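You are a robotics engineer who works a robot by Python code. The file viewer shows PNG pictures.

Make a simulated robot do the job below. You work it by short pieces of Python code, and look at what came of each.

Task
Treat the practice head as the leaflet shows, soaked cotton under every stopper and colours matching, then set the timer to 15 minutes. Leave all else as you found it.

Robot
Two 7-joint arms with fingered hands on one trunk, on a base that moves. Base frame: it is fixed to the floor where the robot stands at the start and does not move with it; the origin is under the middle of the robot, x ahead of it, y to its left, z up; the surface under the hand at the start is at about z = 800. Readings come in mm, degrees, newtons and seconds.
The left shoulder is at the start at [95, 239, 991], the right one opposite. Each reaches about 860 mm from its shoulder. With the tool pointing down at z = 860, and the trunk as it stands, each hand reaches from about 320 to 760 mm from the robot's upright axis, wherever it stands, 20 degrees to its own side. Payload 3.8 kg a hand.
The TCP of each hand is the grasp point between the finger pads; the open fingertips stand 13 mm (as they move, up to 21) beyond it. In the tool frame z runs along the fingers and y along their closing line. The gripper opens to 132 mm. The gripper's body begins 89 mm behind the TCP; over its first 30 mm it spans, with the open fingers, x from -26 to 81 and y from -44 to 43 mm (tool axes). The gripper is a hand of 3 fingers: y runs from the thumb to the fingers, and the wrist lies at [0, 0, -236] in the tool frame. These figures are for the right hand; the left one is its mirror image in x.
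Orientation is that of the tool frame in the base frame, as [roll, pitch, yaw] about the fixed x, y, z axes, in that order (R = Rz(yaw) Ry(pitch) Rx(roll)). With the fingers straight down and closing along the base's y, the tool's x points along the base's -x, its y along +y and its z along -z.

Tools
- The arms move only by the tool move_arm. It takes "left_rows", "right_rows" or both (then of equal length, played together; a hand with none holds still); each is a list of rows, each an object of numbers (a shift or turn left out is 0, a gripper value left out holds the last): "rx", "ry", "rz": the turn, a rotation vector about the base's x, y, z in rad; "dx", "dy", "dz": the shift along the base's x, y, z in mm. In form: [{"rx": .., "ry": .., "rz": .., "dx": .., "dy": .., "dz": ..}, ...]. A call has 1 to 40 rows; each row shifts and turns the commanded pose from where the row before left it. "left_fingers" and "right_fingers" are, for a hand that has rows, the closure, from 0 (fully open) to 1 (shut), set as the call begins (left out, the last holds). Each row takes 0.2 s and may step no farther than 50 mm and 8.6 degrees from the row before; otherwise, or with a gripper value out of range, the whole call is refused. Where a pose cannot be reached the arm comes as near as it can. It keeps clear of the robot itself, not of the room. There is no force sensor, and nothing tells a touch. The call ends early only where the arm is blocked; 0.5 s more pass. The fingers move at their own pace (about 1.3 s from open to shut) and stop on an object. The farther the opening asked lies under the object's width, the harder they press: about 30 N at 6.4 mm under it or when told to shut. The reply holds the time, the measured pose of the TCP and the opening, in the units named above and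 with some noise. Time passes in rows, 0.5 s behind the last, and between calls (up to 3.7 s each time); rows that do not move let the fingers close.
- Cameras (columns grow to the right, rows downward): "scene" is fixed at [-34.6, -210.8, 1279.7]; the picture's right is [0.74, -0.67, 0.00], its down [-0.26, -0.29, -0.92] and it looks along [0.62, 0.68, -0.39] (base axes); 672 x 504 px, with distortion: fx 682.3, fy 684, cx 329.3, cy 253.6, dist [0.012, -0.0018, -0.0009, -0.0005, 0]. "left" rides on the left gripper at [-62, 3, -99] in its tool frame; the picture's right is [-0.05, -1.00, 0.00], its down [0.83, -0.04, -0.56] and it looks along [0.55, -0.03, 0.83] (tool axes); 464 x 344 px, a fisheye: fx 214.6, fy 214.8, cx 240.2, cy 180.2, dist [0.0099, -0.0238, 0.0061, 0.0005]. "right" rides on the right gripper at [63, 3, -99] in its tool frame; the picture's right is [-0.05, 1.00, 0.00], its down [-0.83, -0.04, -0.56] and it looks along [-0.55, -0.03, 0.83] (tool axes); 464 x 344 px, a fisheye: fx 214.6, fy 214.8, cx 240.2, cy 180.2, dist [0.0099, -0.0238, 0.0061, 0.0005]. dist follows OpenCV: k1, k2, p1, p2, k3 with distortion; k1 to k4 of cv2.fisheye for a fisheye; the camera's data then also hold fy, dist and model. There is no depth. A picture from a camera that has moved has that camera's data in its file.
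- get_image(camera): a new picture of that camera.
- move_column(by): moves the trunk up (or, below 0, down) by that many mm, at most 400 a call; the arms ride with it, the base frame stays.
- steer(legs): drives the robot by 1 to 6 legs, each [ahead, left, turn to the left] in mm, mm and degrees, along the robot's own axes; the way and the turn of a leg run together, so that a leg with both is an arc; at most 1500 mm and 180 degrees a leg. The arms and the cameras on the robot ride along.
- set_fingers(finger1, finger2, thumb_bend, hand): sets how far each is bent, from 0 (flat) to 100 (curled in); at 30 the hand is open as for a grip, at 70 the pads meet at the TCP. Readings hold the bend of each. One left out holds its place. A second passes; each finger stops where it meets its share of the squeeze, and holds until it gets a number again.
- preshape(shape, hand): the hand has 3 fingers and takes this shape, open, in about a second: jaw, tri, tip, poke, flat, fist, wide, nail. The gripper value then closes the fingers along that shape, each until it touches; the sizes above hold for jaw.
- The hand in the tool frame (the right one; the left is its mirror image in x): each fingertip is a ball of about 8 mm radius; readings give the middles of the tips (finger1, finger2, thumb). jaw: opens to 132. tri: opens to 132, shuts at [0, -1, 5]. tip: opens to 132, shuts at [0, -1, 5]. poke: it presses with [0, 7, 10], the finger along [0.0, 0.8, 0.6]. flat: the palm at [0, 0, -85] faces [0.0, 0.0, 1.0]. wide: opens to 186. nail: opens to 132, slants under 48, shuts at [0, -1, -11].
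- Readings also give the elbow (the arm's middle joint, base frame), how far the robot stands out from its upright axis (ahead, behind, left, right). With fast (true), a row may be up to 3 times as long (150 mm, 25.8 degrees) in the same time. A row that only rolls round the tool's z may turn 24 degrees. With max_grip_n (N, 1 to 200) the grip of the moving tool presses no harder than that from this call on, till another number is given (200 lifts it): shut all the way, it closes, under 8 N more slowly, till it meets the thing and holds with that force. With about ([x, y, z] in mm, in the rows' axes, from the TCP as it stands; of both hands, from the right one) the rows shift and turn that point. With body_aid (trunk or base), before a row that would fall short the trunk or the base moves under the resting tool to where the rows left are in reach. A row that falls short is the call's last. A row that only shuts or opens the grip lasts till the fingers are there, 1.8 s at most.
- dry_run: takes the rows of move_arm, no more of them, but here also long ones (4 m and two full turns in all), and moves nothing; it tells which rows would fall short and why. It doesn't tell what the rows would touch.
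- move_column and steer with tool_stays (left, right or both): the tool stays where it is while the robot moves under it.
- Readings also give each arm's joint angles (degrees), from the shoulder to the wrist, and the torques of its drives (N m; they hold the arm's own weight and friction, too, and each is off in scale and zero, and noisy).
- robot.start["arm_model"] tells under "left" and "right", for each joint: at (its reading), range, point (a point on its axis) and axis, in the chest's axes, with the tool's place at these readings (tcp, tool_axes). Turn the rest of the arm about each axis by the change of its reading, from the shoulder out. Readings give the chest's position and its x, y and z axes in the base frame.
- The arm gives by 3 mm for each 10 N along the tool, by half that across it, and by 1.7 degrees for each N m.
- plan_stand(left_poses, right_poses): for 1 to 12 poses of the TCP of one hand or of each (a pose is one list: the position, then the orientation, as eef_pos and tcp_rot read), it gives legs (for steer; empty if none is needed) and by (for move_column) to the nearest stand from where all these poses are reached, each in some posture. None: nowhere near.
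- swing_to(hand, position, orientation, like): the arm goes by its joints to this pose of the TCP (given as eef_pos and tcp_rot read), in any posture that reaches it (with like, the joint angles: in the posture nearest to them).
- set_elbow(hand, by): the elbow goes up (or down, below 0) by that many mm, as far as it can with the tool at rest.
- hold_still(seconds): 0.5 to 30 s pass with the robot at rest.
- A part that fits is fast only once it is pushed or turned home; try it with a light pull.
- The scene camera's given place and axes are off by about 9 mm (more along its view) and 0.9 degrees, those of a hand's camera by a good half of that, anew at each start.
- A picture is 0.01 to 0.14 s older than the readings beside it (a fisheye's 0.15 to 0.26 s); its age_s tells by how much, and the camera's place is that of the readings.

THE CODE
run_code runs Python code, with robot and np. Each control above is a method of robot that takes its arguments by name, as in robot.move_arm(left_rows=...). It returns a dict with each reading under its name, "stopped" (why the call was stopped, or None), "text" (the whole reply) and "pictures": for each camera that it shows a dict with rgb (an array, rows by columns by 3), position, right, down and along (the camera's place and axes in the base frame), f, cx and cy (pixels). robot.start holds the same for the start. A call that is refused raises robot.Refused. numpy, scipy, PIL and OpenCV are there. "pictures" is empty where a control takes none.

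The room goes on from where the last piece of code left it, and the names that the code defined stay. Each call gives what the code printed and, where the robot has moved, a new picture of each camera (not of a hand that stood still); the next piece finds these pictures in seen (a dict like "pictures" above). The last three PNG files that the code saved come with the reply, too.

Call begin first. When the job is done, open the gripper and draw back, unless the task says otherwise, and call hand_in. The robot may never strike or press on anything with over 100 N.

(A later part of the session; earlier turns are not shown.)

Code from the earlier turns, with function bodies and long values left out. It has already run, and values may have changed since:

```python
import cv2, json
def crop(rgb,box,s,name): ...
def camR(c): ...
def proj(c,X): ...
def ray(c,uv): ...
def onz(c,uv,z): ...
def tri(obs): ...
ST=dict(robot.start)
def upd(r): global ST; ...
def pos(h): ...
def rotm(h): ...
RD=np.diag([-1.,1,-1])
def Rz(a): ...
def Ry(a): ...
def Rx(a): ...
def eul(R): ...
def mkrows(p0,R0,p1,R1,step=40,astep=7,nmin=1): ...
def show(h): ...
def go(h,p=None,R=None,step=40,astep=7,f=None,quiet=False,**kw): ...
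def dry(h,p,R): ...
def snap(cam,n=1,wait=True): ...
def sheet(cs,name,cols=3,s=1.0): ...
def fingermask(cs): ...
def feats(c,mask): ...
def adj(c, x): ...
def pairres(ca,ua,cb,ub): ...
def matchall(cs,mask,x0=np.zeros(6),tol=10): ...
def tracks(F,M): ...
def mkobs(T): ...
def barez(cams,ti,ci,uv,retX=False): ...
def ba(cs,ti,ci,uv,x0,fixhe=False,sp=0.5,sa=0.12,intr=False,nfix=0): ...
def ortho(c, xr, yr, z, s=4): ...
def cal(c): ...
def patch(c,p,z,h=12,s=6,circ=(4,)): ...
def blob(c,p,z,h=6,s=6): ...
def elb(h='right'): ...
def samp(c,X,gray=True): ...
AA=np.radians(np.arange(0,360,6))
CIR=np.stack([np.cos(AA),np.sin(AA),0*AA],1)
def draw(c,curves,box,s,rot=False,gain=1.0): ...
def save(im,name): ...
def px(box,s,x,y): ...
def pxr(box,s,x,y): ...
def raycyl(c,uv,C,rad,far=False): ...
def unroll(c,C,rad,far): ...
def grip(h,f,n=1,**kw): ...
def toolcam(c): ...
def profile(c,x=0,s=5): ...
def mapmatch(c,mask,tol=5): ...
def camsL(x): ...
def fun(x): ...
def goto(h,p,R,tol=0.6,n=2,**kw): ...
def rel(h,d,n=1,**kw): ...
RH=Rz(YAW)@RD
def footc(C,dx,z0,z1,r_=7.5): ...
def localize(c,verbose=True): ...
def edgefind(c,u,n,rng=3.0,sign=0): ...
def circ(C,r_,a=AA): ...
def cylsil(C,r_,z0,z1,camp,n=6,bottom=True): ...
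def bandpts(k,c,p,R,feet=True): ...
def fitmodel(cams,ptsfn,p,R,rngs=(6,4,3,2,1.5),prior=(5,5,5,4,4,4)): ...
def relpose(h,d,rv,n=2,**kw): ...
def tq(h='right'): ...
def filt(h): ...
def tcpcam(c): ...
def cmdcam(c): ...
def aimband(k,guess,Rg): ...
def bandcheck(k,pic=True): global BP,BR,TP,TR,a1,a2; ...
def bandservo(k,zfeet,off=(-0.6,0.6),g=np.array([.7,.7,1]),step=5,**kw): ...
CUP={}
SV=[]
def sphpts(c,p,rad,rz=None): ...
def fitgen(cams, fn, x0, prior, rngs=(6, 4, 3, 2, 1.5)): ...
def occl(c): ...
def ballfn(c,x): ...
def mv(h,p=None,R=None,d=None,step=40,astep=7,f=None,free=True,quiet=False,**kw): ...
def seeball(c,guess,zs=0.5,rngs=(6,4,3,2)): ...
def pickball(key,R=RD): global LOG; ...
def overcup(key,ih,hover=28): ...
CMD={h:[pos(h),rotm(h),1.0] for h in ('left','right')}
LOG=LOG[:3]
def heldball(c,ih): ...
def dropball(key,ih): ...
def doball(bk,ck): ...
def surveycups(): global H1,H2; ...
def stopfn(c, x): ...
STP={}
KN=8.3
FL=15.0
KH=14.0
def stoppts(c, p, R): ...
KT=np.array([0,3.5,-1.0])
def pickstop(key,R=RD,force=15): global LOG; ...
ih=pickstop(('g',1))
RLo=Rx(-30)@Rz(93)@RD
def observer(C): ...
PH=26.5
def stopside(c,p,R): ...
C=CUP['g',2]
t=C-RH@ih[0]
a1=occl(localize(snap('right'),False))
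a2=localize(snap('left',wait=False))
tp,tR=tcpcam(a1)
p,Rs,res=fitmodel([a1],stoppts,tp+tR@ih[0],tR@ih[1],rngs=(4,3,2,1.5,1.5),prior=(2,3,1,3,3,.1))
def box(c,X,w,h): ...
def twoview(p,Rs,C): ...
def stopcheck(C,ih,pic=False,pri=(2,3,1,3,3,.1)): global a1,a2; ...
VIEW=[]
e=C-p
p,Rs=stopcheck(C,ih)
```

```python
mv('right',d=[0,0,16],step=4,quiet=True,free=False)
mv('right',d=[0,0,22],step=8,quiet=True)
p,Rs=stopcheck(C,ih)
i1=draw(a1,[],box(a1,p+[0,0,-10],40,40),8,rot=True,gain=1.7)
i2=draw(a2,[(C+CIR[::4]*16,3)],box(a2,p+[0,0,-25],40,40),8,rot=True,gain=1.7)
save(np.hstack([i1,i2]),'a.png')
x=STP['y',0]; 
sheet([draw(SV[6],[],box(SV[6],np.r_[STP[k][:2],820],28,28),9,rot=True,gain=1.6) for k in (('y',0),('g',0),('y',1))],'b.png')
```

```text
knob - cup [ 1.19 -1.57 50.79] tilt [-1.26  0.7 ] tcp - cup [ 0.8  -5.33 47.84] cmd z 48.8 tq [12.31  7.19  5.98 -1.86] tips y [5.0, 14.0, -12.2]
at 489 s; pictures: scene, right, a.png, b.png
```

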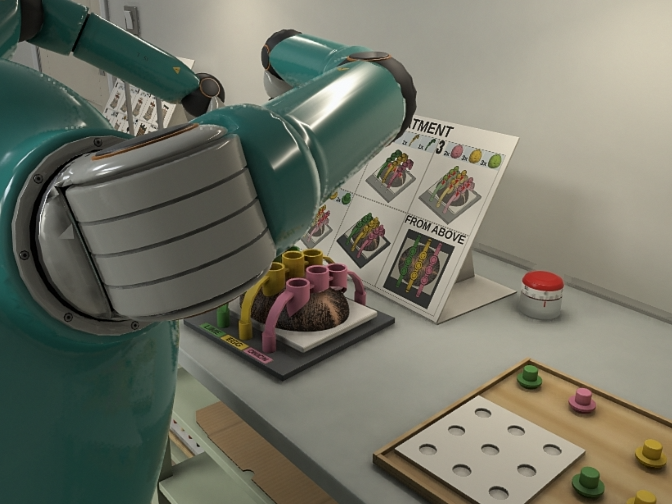

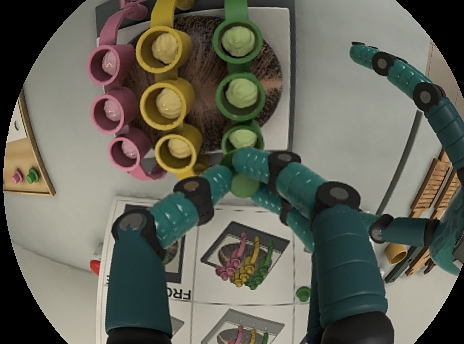

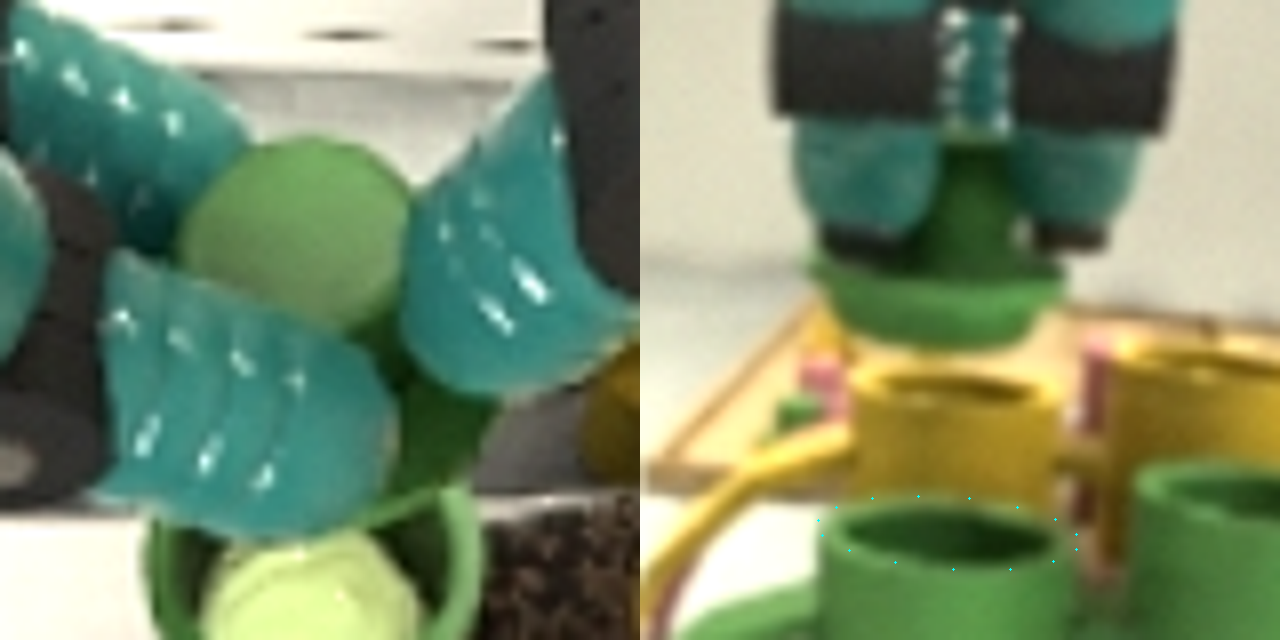

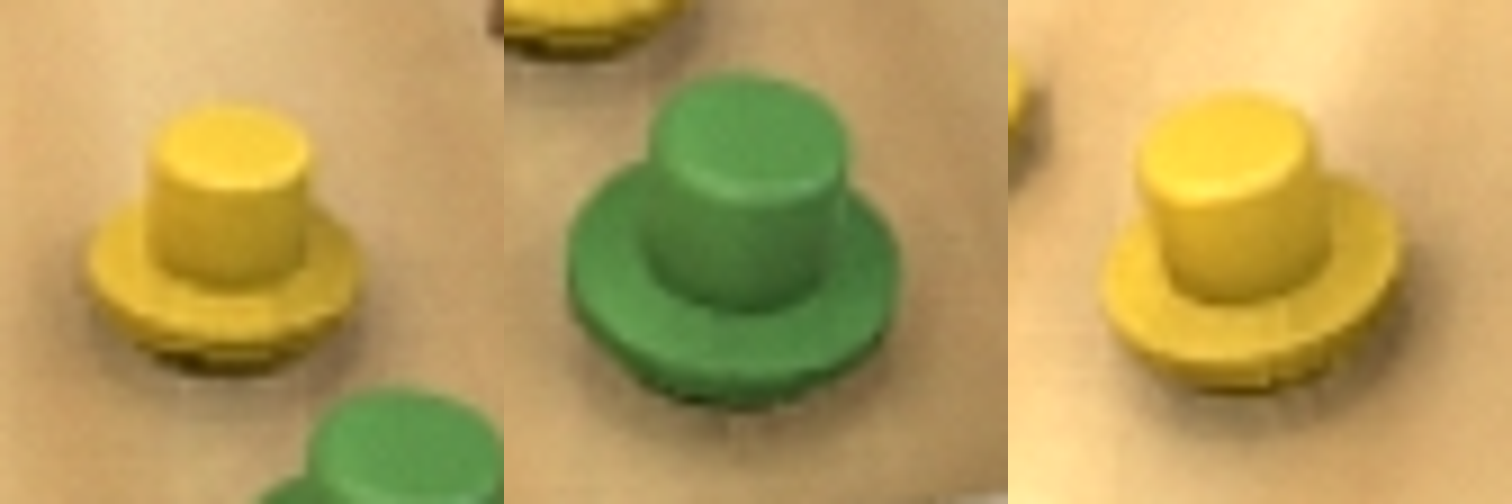

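```python
def unrot(bx_,s,x,y): return np.array([bx_[2]-(x+.5)/s-.5,bx_[3]-(y+.5)/s-.5])
def ony(c,u,y):
    r=ray(c,u)[0]; return c['position']+r*(y-c['position'][1])/r[1]
bx2=box(a2,p+[0,0,-25],40,40); tp,tR=tcpcam(a1)
for nm,u,dy in (('flange L',(808,264),0),('flange R',(1072,282),0),('flange front top',(940,285),15),('plug bottom front',(940,347),11.5),('plug bottom L',(846,325),0),('plug bottom R',(1032,335),0),('knob top front',(975,142),8),('f2 tip bottom',(865,262),12),('f1 tip bottom',(1070,254),4),('f2 centre',(866,175),11.5),('f1 centre',(1076,175),2.5)):
    q=ony(a2,unrot(bx2,8,u[0]-640,u[1]),p[1]+dy); print(nm,'tool',tR.T@(q-tp),'rel cup',q-C)
print([ony(a2,unrot(bx2,8,x-640,y),C[1])-C for x,y in ((820,527),(1073,541))])
for k,pts in ((('y',0),{'top':(232,146),'fl':(225,268),'bot':(222,372)}),):
    b_=box(SV[6],np.r_[STP[k][:2],820],28,28)
    print([(n,ony(SV[6],unrot(b_,9,*u),STP[k][1]+(11 if n=='bot' else 0))) for n,u in pts.items()])
```

```text
flange L tool [-18.17   2.78  16.64] rel cup [18.78 -1.57 31.18]
flange R tool [12.94  4.49 16.51] rel cup [-12.38  -1.57  31.34]
flange front top tool [-2.28 18.68 16.1 ] rel cup [ 2.05 13.43 31.72]
plug bottom front tool [-1.88 15.2  23.65] rel cup [ 1.82  9.93 24.18]
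plug bottom L tool [-13.29   3.05  23.77] rel cup [13.89 -1.57 24.06]
plug bottom R tool [ 8.77  4.27 23.29] rel cup [-8.21 -1.57 24.55]
knob top front tool [ 0.48 11.81  0.42] rel cup [-0.33  6.43 47.42]
f2 tip bottom tool [-10.77  15.2   14.49] rel cup [10.71 10.43 33.33]
f1 tip bottom tool [12.19  8.45 12.75] rel cup [-11.84   2.43  35.1 ]
f2 centre tool [-11.21  14.67   4.72] rel cup [11.19  9.93 43.11]
f1 centre tool [12.24  6.95  3.61] rel cup [-11.8    0.93  44.24]
[array([15.68,  0.  , -0.92]), array([-15.23,   0.  ,   0.01])]
[('top', array([543.55, -32.38, 833.05])), ('fl', array([543.63, -32.38, 817.45])), ('bot', array([545.29, -21.38, 811.46]))]
at 489 s; pictures: none, as the robot has not moved
```

```python
KH=15.5; PH=23.0
def stopside(c,p,R):
    camp=R.T@(c['position']-p); a=np.arctan2(camp[1],camp[0])
    p1,t1=circ([0,0,-PH],11.0,a+np.linspace(-1.2,1.2,11))
    Ps=list(p1);Ts=list(t1)
    for s_ in (1,-1):
        d=np.array([np.cos(a+s_*1.5),np.sin(a+s_*1.5),0])
        for z in (-KH,-KH-.7,-KH-1.4): Ps.append(d*15+[0,0,z]); Ts.append([0,0,1])
        for z,r_ in ((-KH-5,12.4),(-KH-6,12.0)): Ps.append(d*r_+[0,0,z]); Ts.append(d*.4+[0,0,1])
    return np.array(Ps),np.array(Ts,float)
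def stopboth(c,p,R): return stoppts(c,p,R) if c['cam']=='right' else stopside(c,p,R)
def stopcheck(C,ih,both=False,pri=(2,2,.4,2,2,.1),fit=True):
    global a1,a2
    a1=occl(localize(snap('right'),False)); a2=localize(snap('left',wait=False),False); tp,tR=tcpcam(a1)
    p,Rs=tp+tR@ih[0],tR@ih[1]; res=None
    if fit: p,Rs,res=fitmodel([a1,a2] if both else [a1],stopboth,p,Rs,rngs=(3,2,1.5,1.5),prior=pri)
    b=p+Rs@[0,0,-PH]
    print('plug - cup',b-C,'tilt',np.array(eul(Rs))[:2],res,'| tcp - cup',tp-C,'cmd z',round(CMD['right'][0][2]-C[2],1),'tq',np.array(ST['right_joint torques'])[[0,2]])
    return p,Rs,[tR.T@(p-tp),tR.T@Rs]
ih=[np.array([-2.5,3.6,0.8]),RD.T.copy()]
p,Rs,ih1=stopcheck(C,ih); p,Rs,ih=stopcheck(C,ih,True,pri=(2,2,1,2,2,.1)); print(ih1[0],ih[0])
VIEW=[twoview(p,Rs,C)]
e=C-(p+Rs@[0,0,-PH])
mv('right',d=[e[0],e[1],e[2]+4],step=7,quiet=True)
p,Rs,_=stopcheck(C,ih,fit=False); VIEW.append(twoview(p,Rs,C))
sheet(VIEW,'a.png',cols=1)
```

```text
plug - cup [ 4.17 -1.8  23.86] tilt [-0.88  0.12] [0.37] | tcp - cup [ 0.96 -5.16 47.53] cmd z 48.8 tq [12.42  6.03]
plug - cup [ 3.29 -2.08 24.12] tilt [-2.27  1.76] [0.29, 0.16] | tcp - cup [ 1.01 -5.21 47.37] cmd z 48.8 tq [12.3   5.99]
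[-3.44  3.53  0.66] [-3.16  3.91  0.27]
plug - cup [-0.29 -0.37  3.7 ] tilt [-2.22  1.82] None | tcp - cup [-2.55 -3.52 26.95] cmd z 28.7 tq [12.21  6.27]
at 492 s; pictures: scene, right, a.png
```

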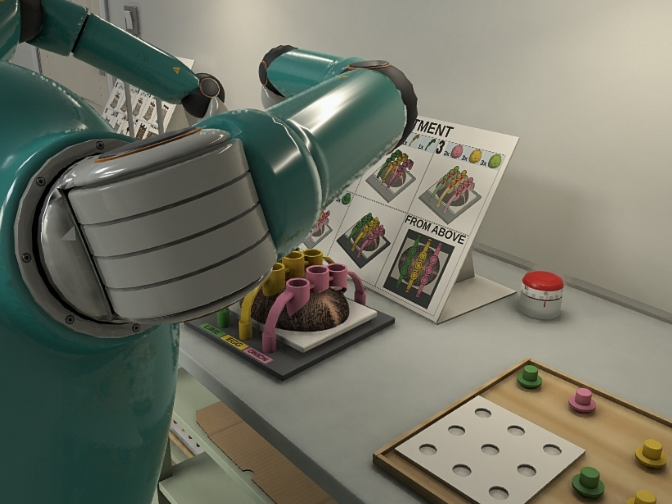

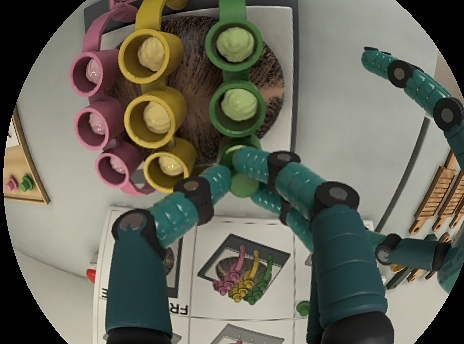

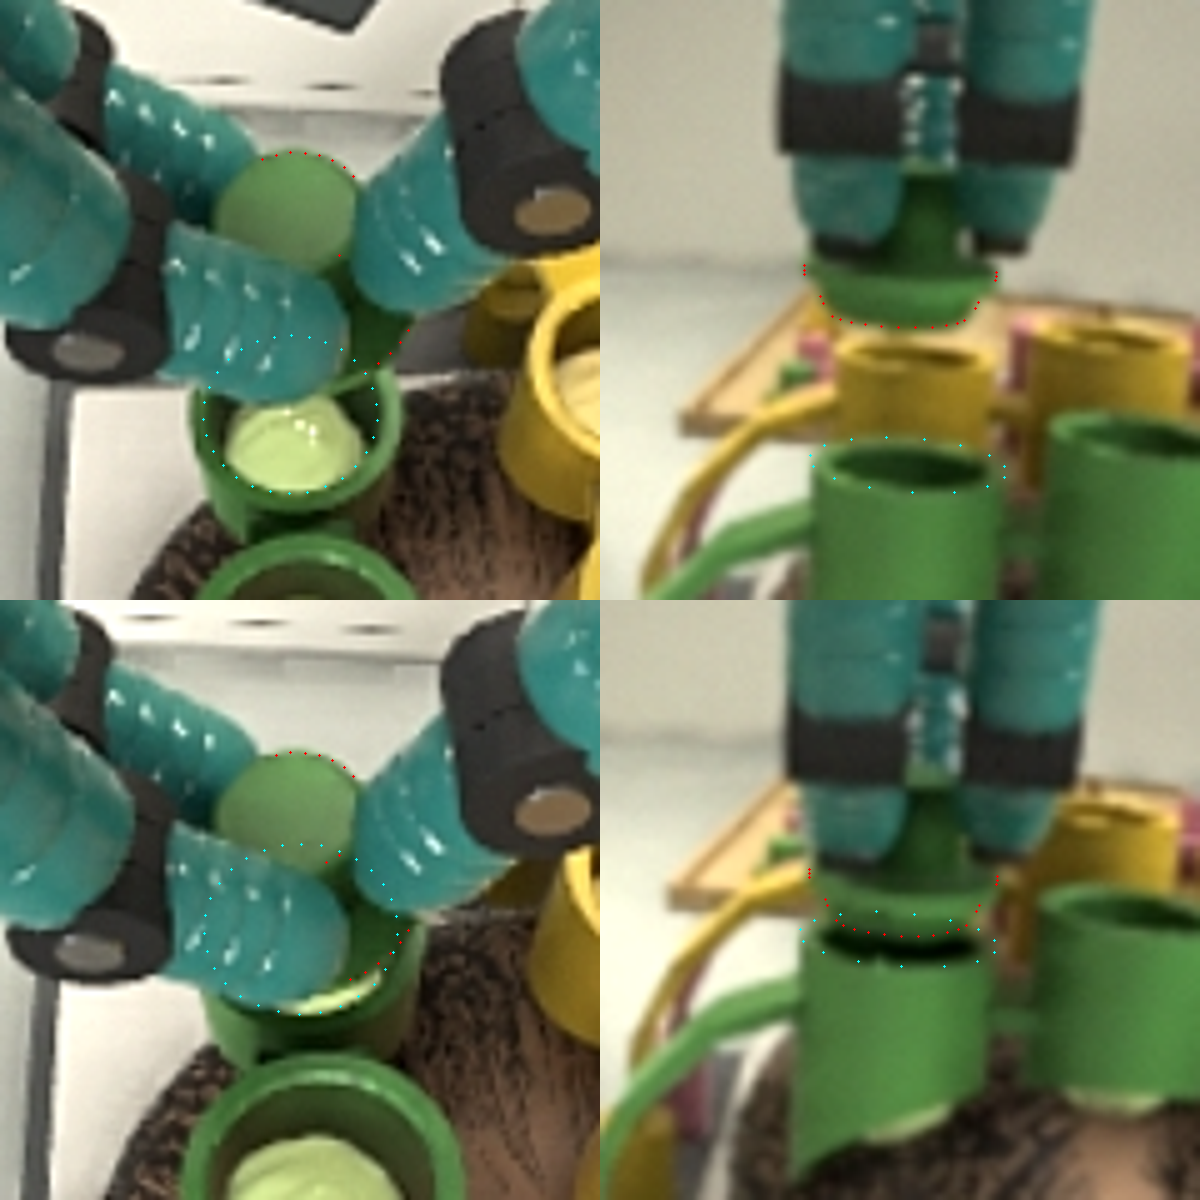

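```python
VIEW=[]
mv('right',d=[0.5,0.3,-7],step=1.8,quiet=True); p,Rs,_=stopcheck(C,ih,fit=False)
mv('right',d=[0,0,-3],step=1,quiet=True,free=False); p,Rs,_=stopcheck(C,ih,fit=False); VIEW.append(twoview(p,Rs,C))
mv('right',d=[0,0,-3],step=1,quiet=True,free=False); p,Rs,_=stopcheck(C,ih,fit=False); VIEW.append(twoview(p,Rs,C))
sheet(VIEW,'a.png',cols=1)
```

```text
plug - cup [-0.3   0.87 -3.34] tilt [-2.29  1.79] None | tcp - cup [-2.58 -2.24 19.91] cmd z 21.5 tq [12.45  5.91]
plug - cup [ 0.    1.41 -5.64] tilt [-2.28  1.85] None | tcp - cup [-2.24 -1.71 17.61] cmd z 18.5 tq [12.5   5.75]
plug - cup [-0.2   1.18 -6.04] tilt [-2.16  1.77] None | tcp - cup [-2.48 -1.99 17.2 ] cmd z 15.5 tq [10.63  4.46]
at 496 s; pictures: scene, right, a.png
```

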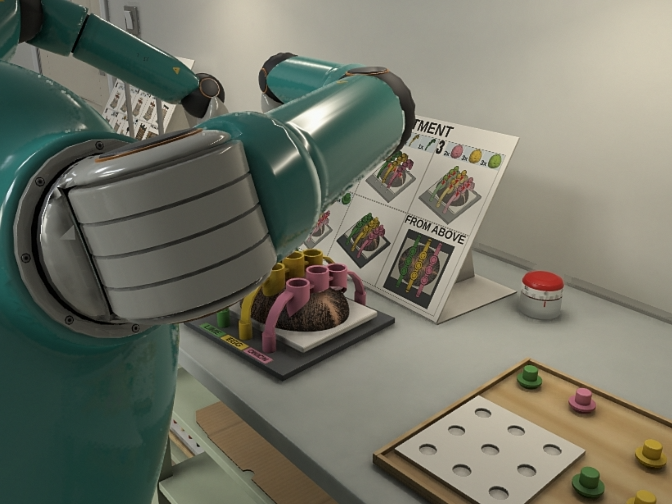

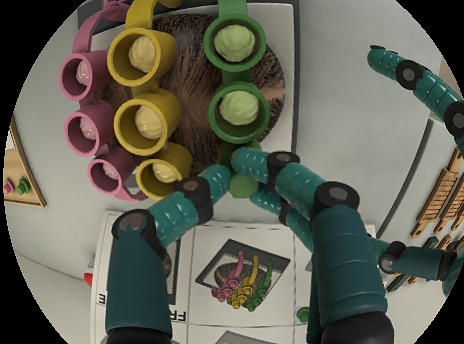

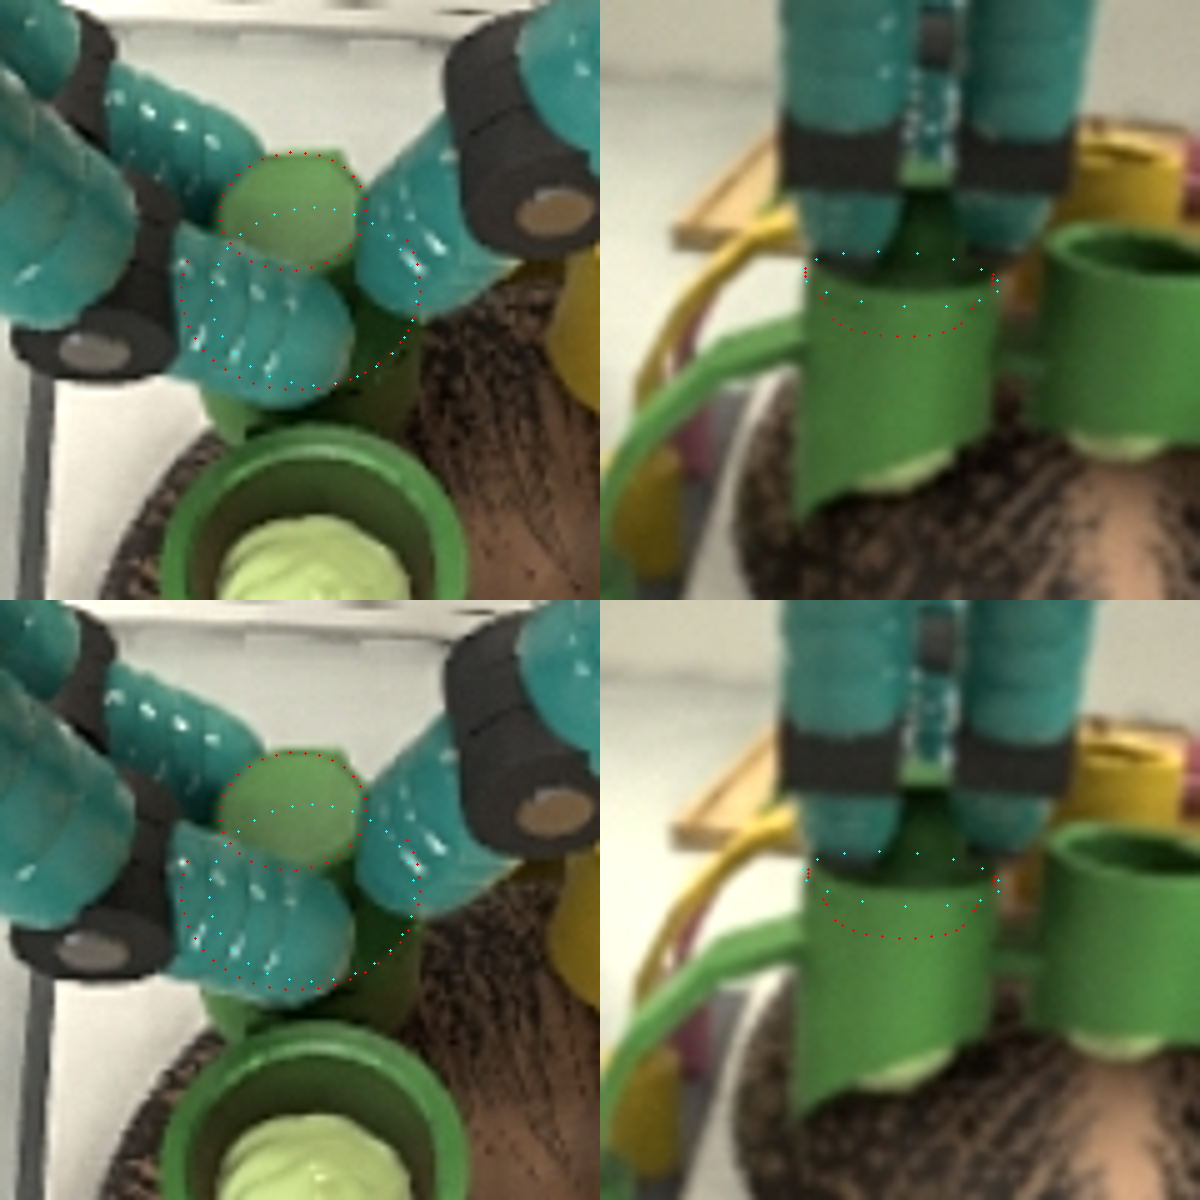

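```python
VIEW=[]
mv('right',d=[0,0,-3],step=1,quiet=True,free=False); p,Rs,_=stopcheck(C,ih,fit=False); VIEW.append(draw(a2,[],box(a2,C,70,45),6,rot=True,gain=1.5))
mv('right',d=[0,0,5.5],step=2,quiet=True,free=False); p,Rs,_=stopcheck(C,ih,fit=False); VIEW.append(draw(a2,[],box(a2,C,70,45),6,rot=True,gain=1.5))
mv('right',d=[0,0,3],step=1,quiet=True,free=False); p,Rs,_=stopcheck(C,ih,fit=False); VIEW.append(draw(a2,[],box(a2,C,70,45),6,rot=True,gain=1.5))
sheet(VIEW,'a.png',cols=1,s=0.9)
```

```text
plug - cup [-0.03  0.72 -6.6 ] tilt [-2.17  1.7 ] None | tcp - cup [-2.34 -2.44 16.64] cmd z 12.5 tq [9.25 3.26]
plug - cup [-0.28  0.76 -5.67] tilt [-2.27  1.82] None | tcp - cup [-2.54 -2.36 17.58] cmd z 18.0 tq [12.41  6.2 ]
plug - cup [-0.45  1.42 -3.83] tilt [-2.29  1.81] None | tcp - cup [-2.71 -1.69 19.42] cmd z 21.0 tq [13.    6.22]
at 500 s; pictures: scene, a.png
```

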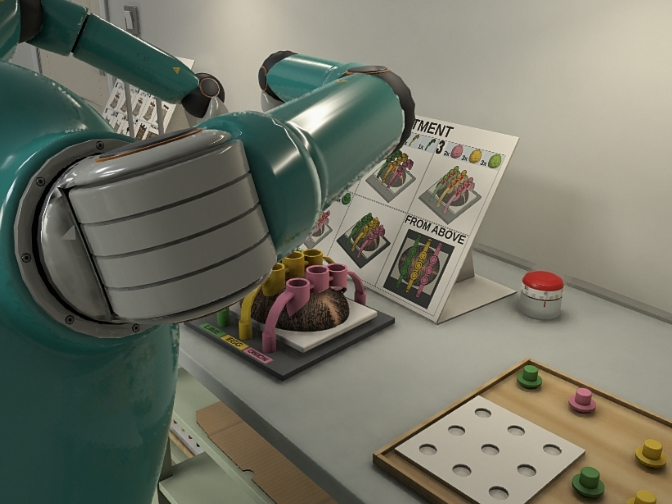

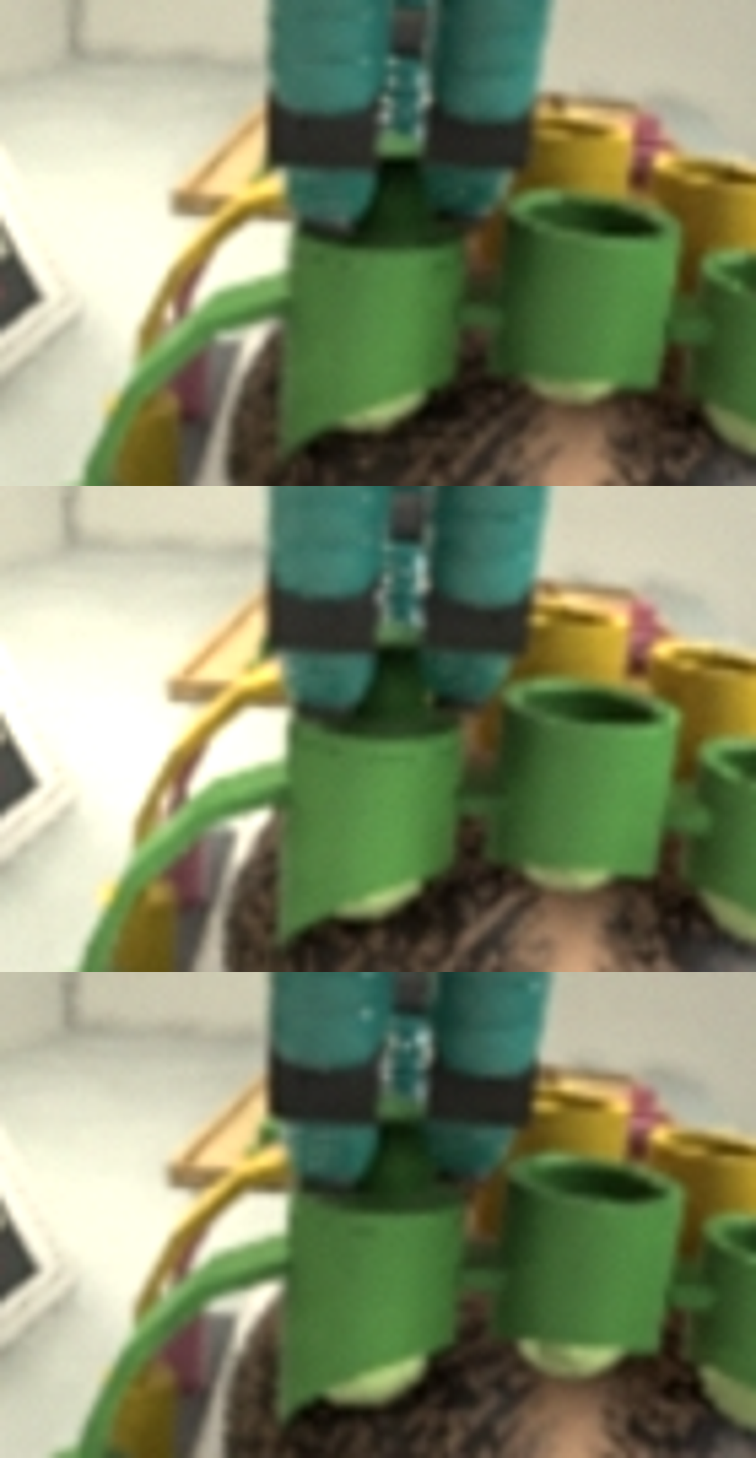

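```python
mv('right',d=[0,0,-7],step=1.5,quiet=True,free=False); p,Rs,_=stopcheck(C,ih,fit=False)
mv('right',d=[0,0,4],step=2,quiet=True,free=False)
grip('right',0.80)
mv('right',d=[0,0,20],step=7,quiet=True)
mv('right',[C[0]+10,C[1],965],step=25,quiet=True)
D1=localize(snap('right')); D2=localize(snap('left',wait=False))
first=np.hstack([draw(D1,[],box(D1,C,50,50),5,rot=True,gain=1.4),draw(D2,[],box(D2,C,50,50),5,rot=True,gain=1.5)]); save(first,'b.png')
ZT=830.8
KT=np.array([0,3.5,-0.3])
def pickstop(key,R=RD,force=8):
    global LOG
    b=np.r_[STP[key][:2],ZT]
    mv('right',b-R@KT+[0,0,80],R,f=0.78,quiet=True)
    mv('right',d=[0,0,-52],step=26,quiet=True)
    c=occl(cmdcam(snap('right'))); p,Rs,res=fitmodel([c],stoppts,b,np.eye(3),rngs=(6,4,3,2,1.5),prior=(4,4,.1,.1,.1,.1)); print('stopper',p,res,'w',ST['right_gripper_width'])
    assert np.linalg.norm(p[:2]-b[:2])<5
    LOG=[]
    b[:2]=p[:2]
    mv('right',b-R@KT+[0,0,18],step=10,quiet=True)
    mv('right',b-R@KT,step=6,quiet=True)
    c=occl(cmdcam(snap('right'))); p,Rs,res=fitmodel([c],stoppts,b,np.eye(3),rngs=(5,3,2,1.5),prior=(3,3,.1,.1,.1,.1)); print('at grasp, off by',p-b,res)
    if 0.8<np.linalg.norm((p-b)[:2])<4: mv('right',d=np.r_[(p-b)[:2],0],quiet=True)
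    LOG.append(draw(c,[p+stoppts(c,p,Rs)[0]@Rs.T],(180,110,300,230),4,gain=1.3))
    grip('right',1.0,max_grip_n=force)
    mv('right',d=[0,0,20],step=7,quiet=True)
    mv('right',d=[0,0,40],step=20,quiet=True)
    c=occl(cmdcam(snap('right'))); tp,tR=tcpcam(c)
    p,Rs,res=fitmodel([c],stoppts,tp+tR@KT,tR@RD.T,rngs=(6,4,3,2,1.5,1.5),prior=(2,3,.3,2,2,.1))
    ih=[tR.T@(p-tp),tR.T@Rs]; print('held',ih[0],np.array(eul(RD@ih[1])),res,'w',ST['right_gripper_width'],ST['right_fingertips'])
    LOG.append(draw(c,[p+stoppts(c,p,Rs)[0]@Rs.T],(180,110,300,230),4,gain=1.3))
    return ih
mv('right',[560,320,965],RD,quiet=True)
ih=pickstop(('g',2))
sheet(LOG,'a.png',cols=2)
```

```text
plug - cup [-0.32  0.54 -6.36] tilt [-2.21  1.8 ] None | tcp - cup [-2.59 -2.6  16.88] cmd z 14.0 tq [10.62  4.48]
w 28.3 tips [[11.8, 21.7, 5.3], [-11.9, 22.6, 4.3], [-0.1, -21.9, 3.9]] bend [62.0, 62.0, 62.0]
right inl 117 / 126 tcp shift [-0.71  1.28  0.61] rot [-0.03  0.   -0.12]
left inl 35 / 52 tcp shift [-0.34  1.46 -0.28] rot [ 0.   -0.04  0.05]
stopper [658.13 165.26 830.84] [0.47] w 29.6
at grasp, off by [ 1.43 -0.57  0.06] [0.78]
w 11.0 tips [[12.4, 13.6, 4.9], [-12.2, 15.2, 5.6], [0.5, -12.6, 4.2]] bend [67.0, 66.0, 67.0]
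held [-0.71  4.47 -0.5 ] [-2.17  2.04 -0.04] [0.51] w 10.8 [[11.8, 13.2, 5.4], [-12.0, 13.9, 5.6], [-0.1, -11.5, 2.9]]
at 517 s; pictures: scene, right, b.png, a.png
```

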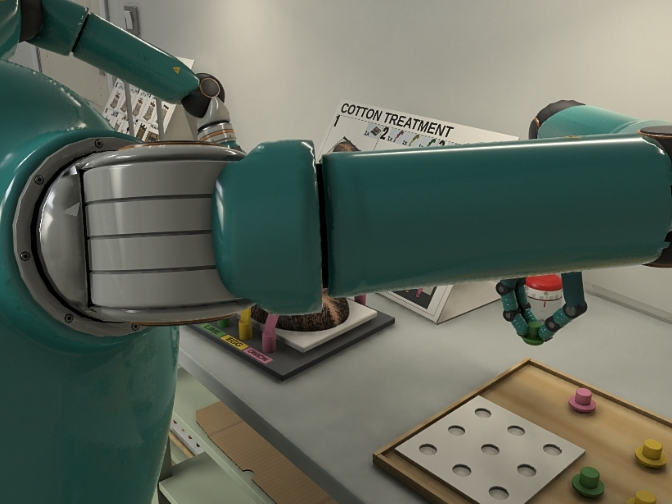

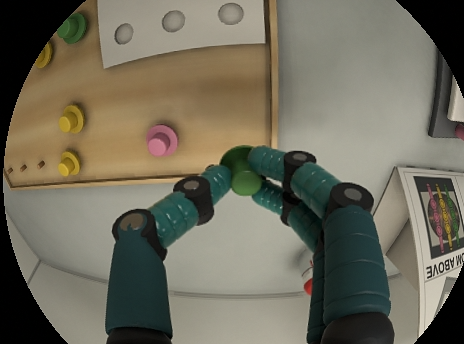

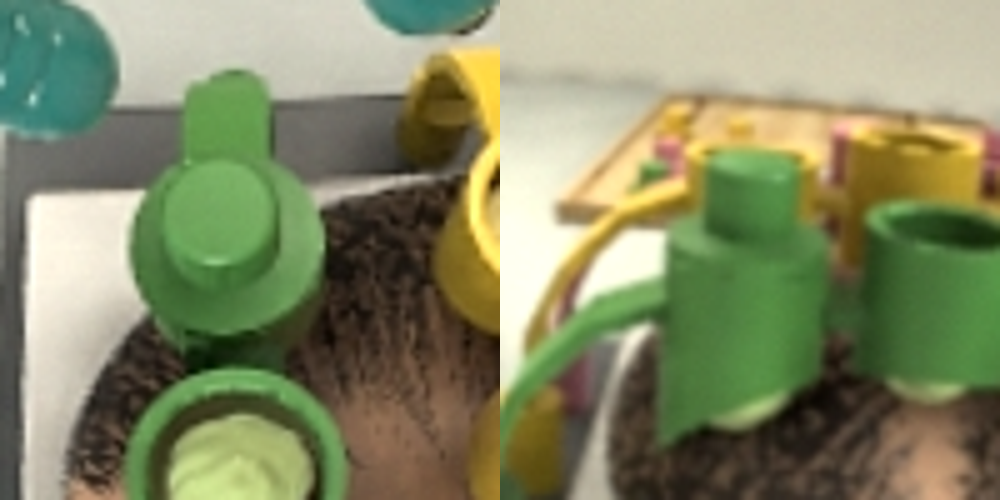

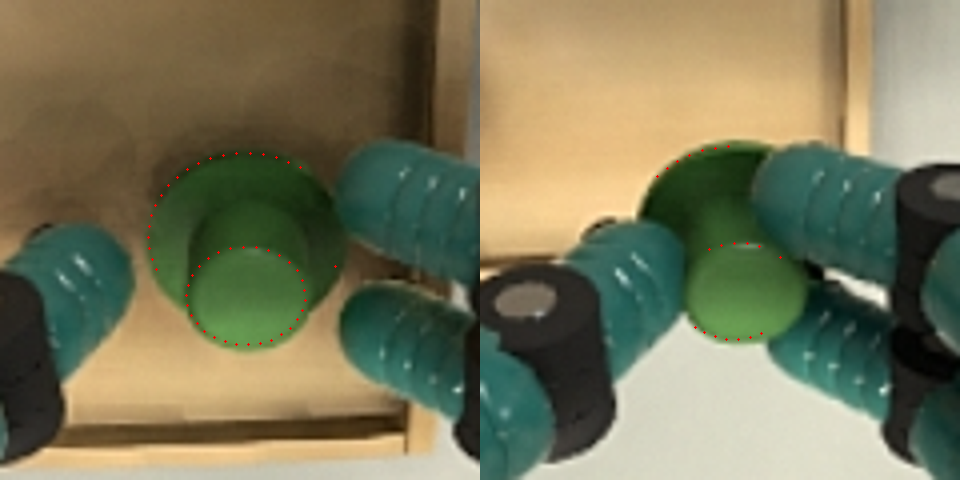

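```python
def hoverstop(key,ih):
    C=CUP[key]; t=C-RH@ih[0]
    mv('right',[CMD['right'][0][0],CMD['right'][0][1],970],quiet=True)
    mv('right',[t[0],t[1],970],RH,step=35,quiet=True)
    mv('right',[t[0],t[1],max(t[2]+PH+22,945)],step=15,quiet=True)
    observer(C)
    p,Rs,ih=stopcheck(C,ih,True,pri=(2,2,1,2,2,.1)); p,Rs,ih=stopcheck(C,ih,True,pri=(1,1,.7,1.5,1.5,.1)); print('in hand',ih[0])
    V=[twoview(p,Rs,C)]
    e=C-(p+Rs@[0,0,-PH]); assert np.linalg.norm(e[:2])<6
    mv('right',d=[e[0],e[1],e[2]+4],step=7,quiet=True)
    p,Rs,_=stopcheck(C,ih,fit=False); V.append(twoview(p,Rs,C))
    return ih,C-(p+Rs@[0,0,-PH]),V
def pushstop(key,ih,e):
    C=CUP[key]; off0=tcpcam(a1)[0][2]-CMD['right'][0][2]
    mv('right',d=[e[0]*.8,e[1]*.8,-1],quiet=True,free=False)
    mv('right',d=[0,0,e[2]+1-4.5],step=1.8,quiet=True,free=False); p,Rs,_=stopcheck(C,ih,fit=False)
    over=lambda: tcpcam(a1)[0][2]-CMD['right'][0][2]-off0
    if over()>1.8: print('caught on the rim?',over()); return False,twoview(p,Rs,C)
    mv('right',d=[0,0,-6.5],step=1.3,quiet=True,free=False); p,Rs,_=stopcheck(C,ih,fit=False)
    for i in range(3):
        if over()>4.8: break
        mv('right',d=[0,0,-max(1.5,5.3-over())],step=1.3,quiet=True,free=False); p,Rs,_=stopcheck(C,ih,fit=False)
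    print('overtravel',over())
    mv('right',d=[0,0,over()-0.8],step=2,quiet=True,free=False)
    return True,twoview(p,Rs,C)
def leavestop(key):
    C=CUP[key]
    grip('right',0.81)
    mv('right',d=[0,0,21],step=7,quiet=True)
    mv('right',[C[0]+10,C[1],970],step=25,quiet=True)
    D1=localize(snap('right'),False); D2=localize(snap('left',wait=False),False)
    cur=[C+[0,0,17]+CIR[::3]*KN]
    return np.hstack([draw(D1,cur,box(D1,C,50,50),6,rot=True,gain=1.4),draw(D2,cur,box(D2,C,50,50),6,rot=True,gain=1.5)])
ih,e,V=hoverstop(('g',1),ih)
assert np.linalg.norm(e[:2])<2
ok,v=pushstop(('g',1),ih,e); V.append(v)
sheet(V,'a.png',cols=1,s=0.7)
```

```text
plug - cup [-1.81  0.74 20.98] tilt [-0.93  2.89] [0.33, 0.29] | tcp - cup [-0.33 -4.26 42.42] cmd z 44.3 tq [12.13  7.02]
plug - cup [-1.65  0.72 21.02] tilt [-0.63  2.9 ] [0.38, 0.36] | tcp - cup [-0.36 -4.17 42.66] cmd z 44.3 tq [12.1   6.66]
in hand [-0.16  5.21 -1.32]
plug - cup [-0.32 -0.24  4.57] tilt [-0.6   2.98] None | tcp - cup [ 1.   -5.13 26.21] cmd z 27.2 tq [11.99  6.81]
plug - cup [-0.21 -0.02  0.54] tilt [-0.73  2.87] None | tcp - cup [ 1.06 -4.87 22.19] cmd z 18.1 tq [9.87 4.33]
caught on the rim? 5.051133625480475
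at 528 s; pictures: scene, right, left, a.png
```

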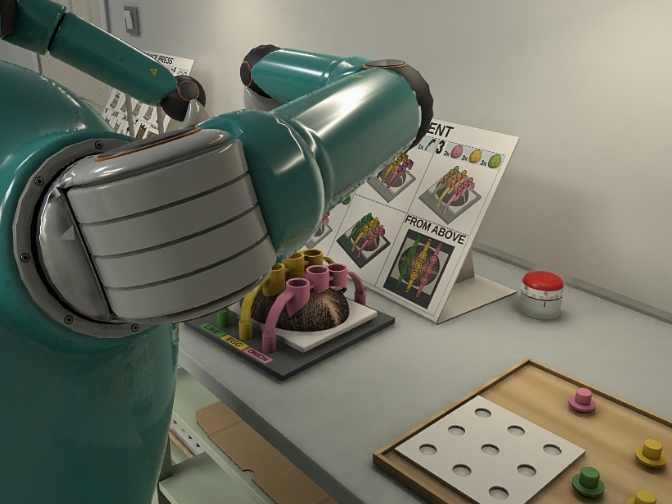

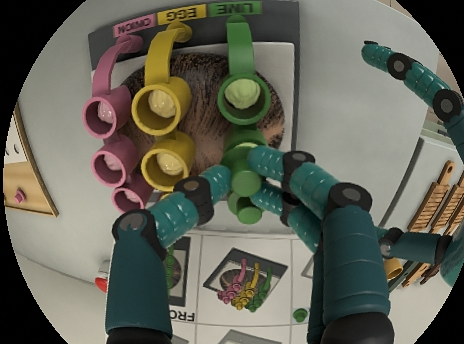

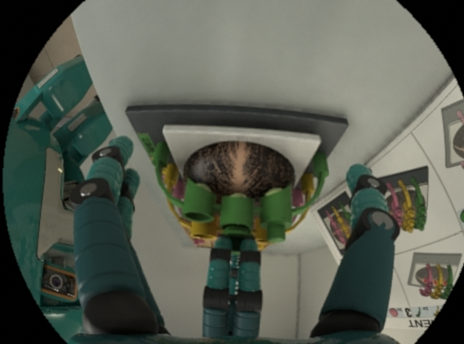

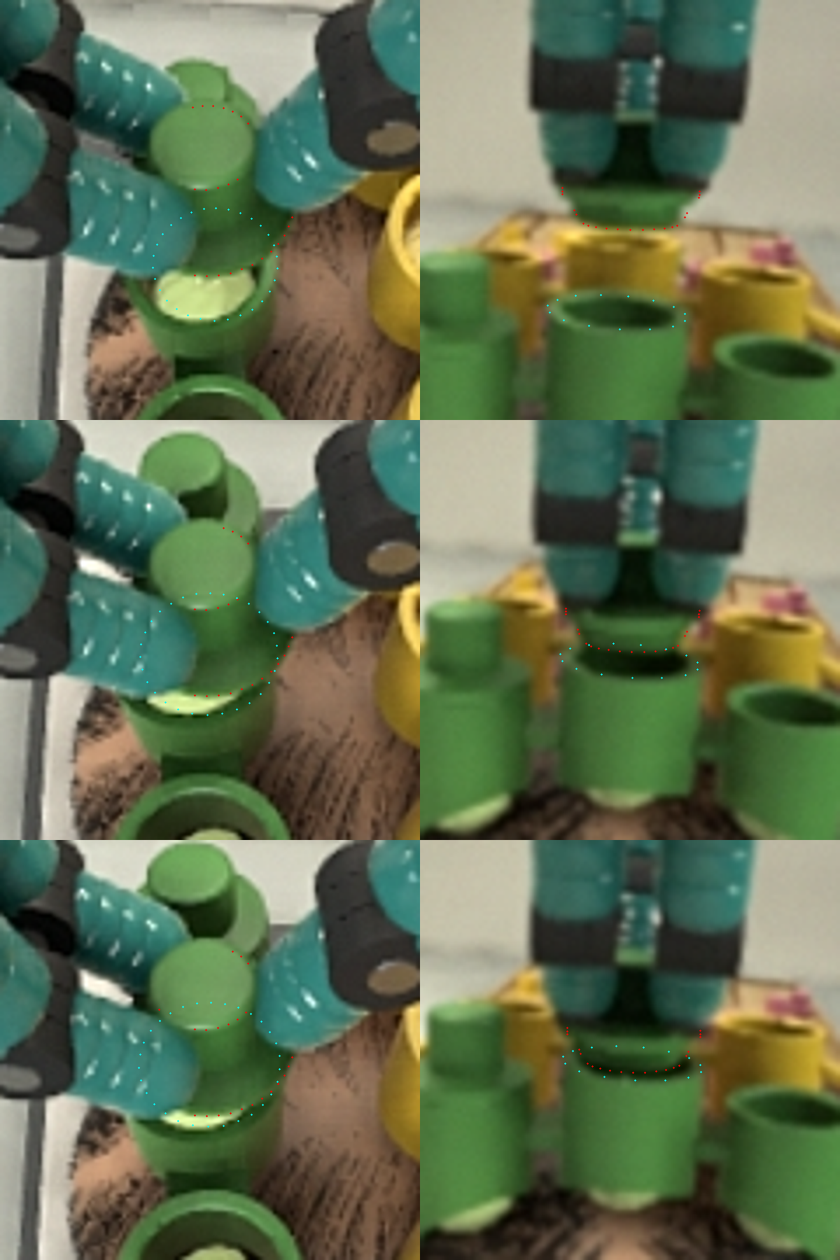

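```python
def rimpts(c,p,R,arc=None):
    camp=c['position']-p; a=np.arctan2(camp[1],camp[0]); A=AA if arc is None else a+np.linspace(-arc,arc,30)
    p1,t1=circ([0,0,0],12.85,A); p2,t2=circ([0,0,-0.3],16.05,A)
    Pm=np.vstack([p1,p2]); Tm=np.vstack([t1,t2])
    if 'occ' in c:
        u=proj(c,p+Pm).round().astype(int); ok=~c['occ'][np.clip(u[:,1],0,343),np.clip(u[:,0],0,463)]
        if ok.sum()>10: Pm=Pm[ok]; Tm=Tm[ok]
    return Pm,Tm
def occl(c):
    hsv=cv2.cvtColor(np.asarray(c['rgb']).astype(np.uint8),cv2.COLOR_RGB2HSV)
    m=((hsv[...,0]>78)&(hsv[...,0]<105)&(hsv[...,1]>70))|((hsv[...,2]<60)&(hsv[...,1]<50))
    c['occ']=cv2.dilate(cv2.morphologyEx(m.astype(np.uint8),cv2.MORPH_OPEN,np.ones((5,5))),np.ones((5,5)))>0; return c
def fitcup(c,key,arc=None):
    best=None
    for dy in (-1.5,0,1.5):
        p,R,res=fitmodel([c],lambda c,p,R:rimpts(c,p,R,arc),CUP[key]+[0,dy,0],np.eye(3),rngs=(3,2,1.5,1.2),prior=(1.5,3,.05,.01,.01,.01))
        if best is None or res[0]<best[1]: best=(p,res[0])
    print('cup',key,'moved by',best[0]-CUP[key],'res',best[1]); return best[0]
key=('g',1); C=CUP[key]
mv('right',d=[0,0,10],step=3,quiet=True,free=False)
mv('right',d=[22,0,25],step=10,quiet=True)
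c=occl(localize(snap('right'),False))
CUP[key]=fitcup(c,key); CUP['g',0]=fitcup(c,('g',0))
save(draw(c,[CUP[k]+rimpts(c,CUP[k],None)[0] for k in (key,('g',0))],box(c,CUP[key],70,90),5,rot=True,gain=1.4),'b.png')
ih,e,V=hoverstop(key,ih)
assert np.linalg.norm(e[:2])<2
ok,v=pushstop(key,ih,e); V.append(v)
sheet(V,'a.png',cols=1,s=0.7)
```

```text
cup ('g', 1) moved by [-0.11  2.37  0.01] res 0.27
cup ('g', 0) moved by [-0.31  1.92  0.  ] res 0.2
plug - cup [-0.68  0.2  21.14] tilt [0.12 0.96] [0.42, 0.46] | tcp - cup [-0.22 -4.95 43.15] cmd z 43.7 tq [12.    6.91]
plug - cup [-0.23  0.36 21.23] tilt [0.28 0.22] [0.48, 0.2] | tcp - cup [-0.19 -5.   43.23] cmd z 43.7 tq [12.07  6.66]
in hand [-0.36  5.24 -1.  ]
plug - cup [ 0.59 -0.45  4.68] tilt [0.33 0.27] None | tcp - cup [ 0.65 -5.83 26.68] cmd z 26.3 tq [12.32  6.87]
plug - cup [ 0.1   0.33 -4.42] tilt [0.3  0.34] None | tcp - cup [ 0.18 -5.03 17.58] cmd z 17.1 tq [11.96  6.78]
plug - cup [-0.59  0.64 -5.76] tilt [0.38 0.22] None | tcp - cup [-0.54 -4.75 16.24] cmd z 10.6 tq [9.13 3.48]
overtravel 5.2396951784955945
at 540 s; pictures: scene, right, left, b.png, a.png
```

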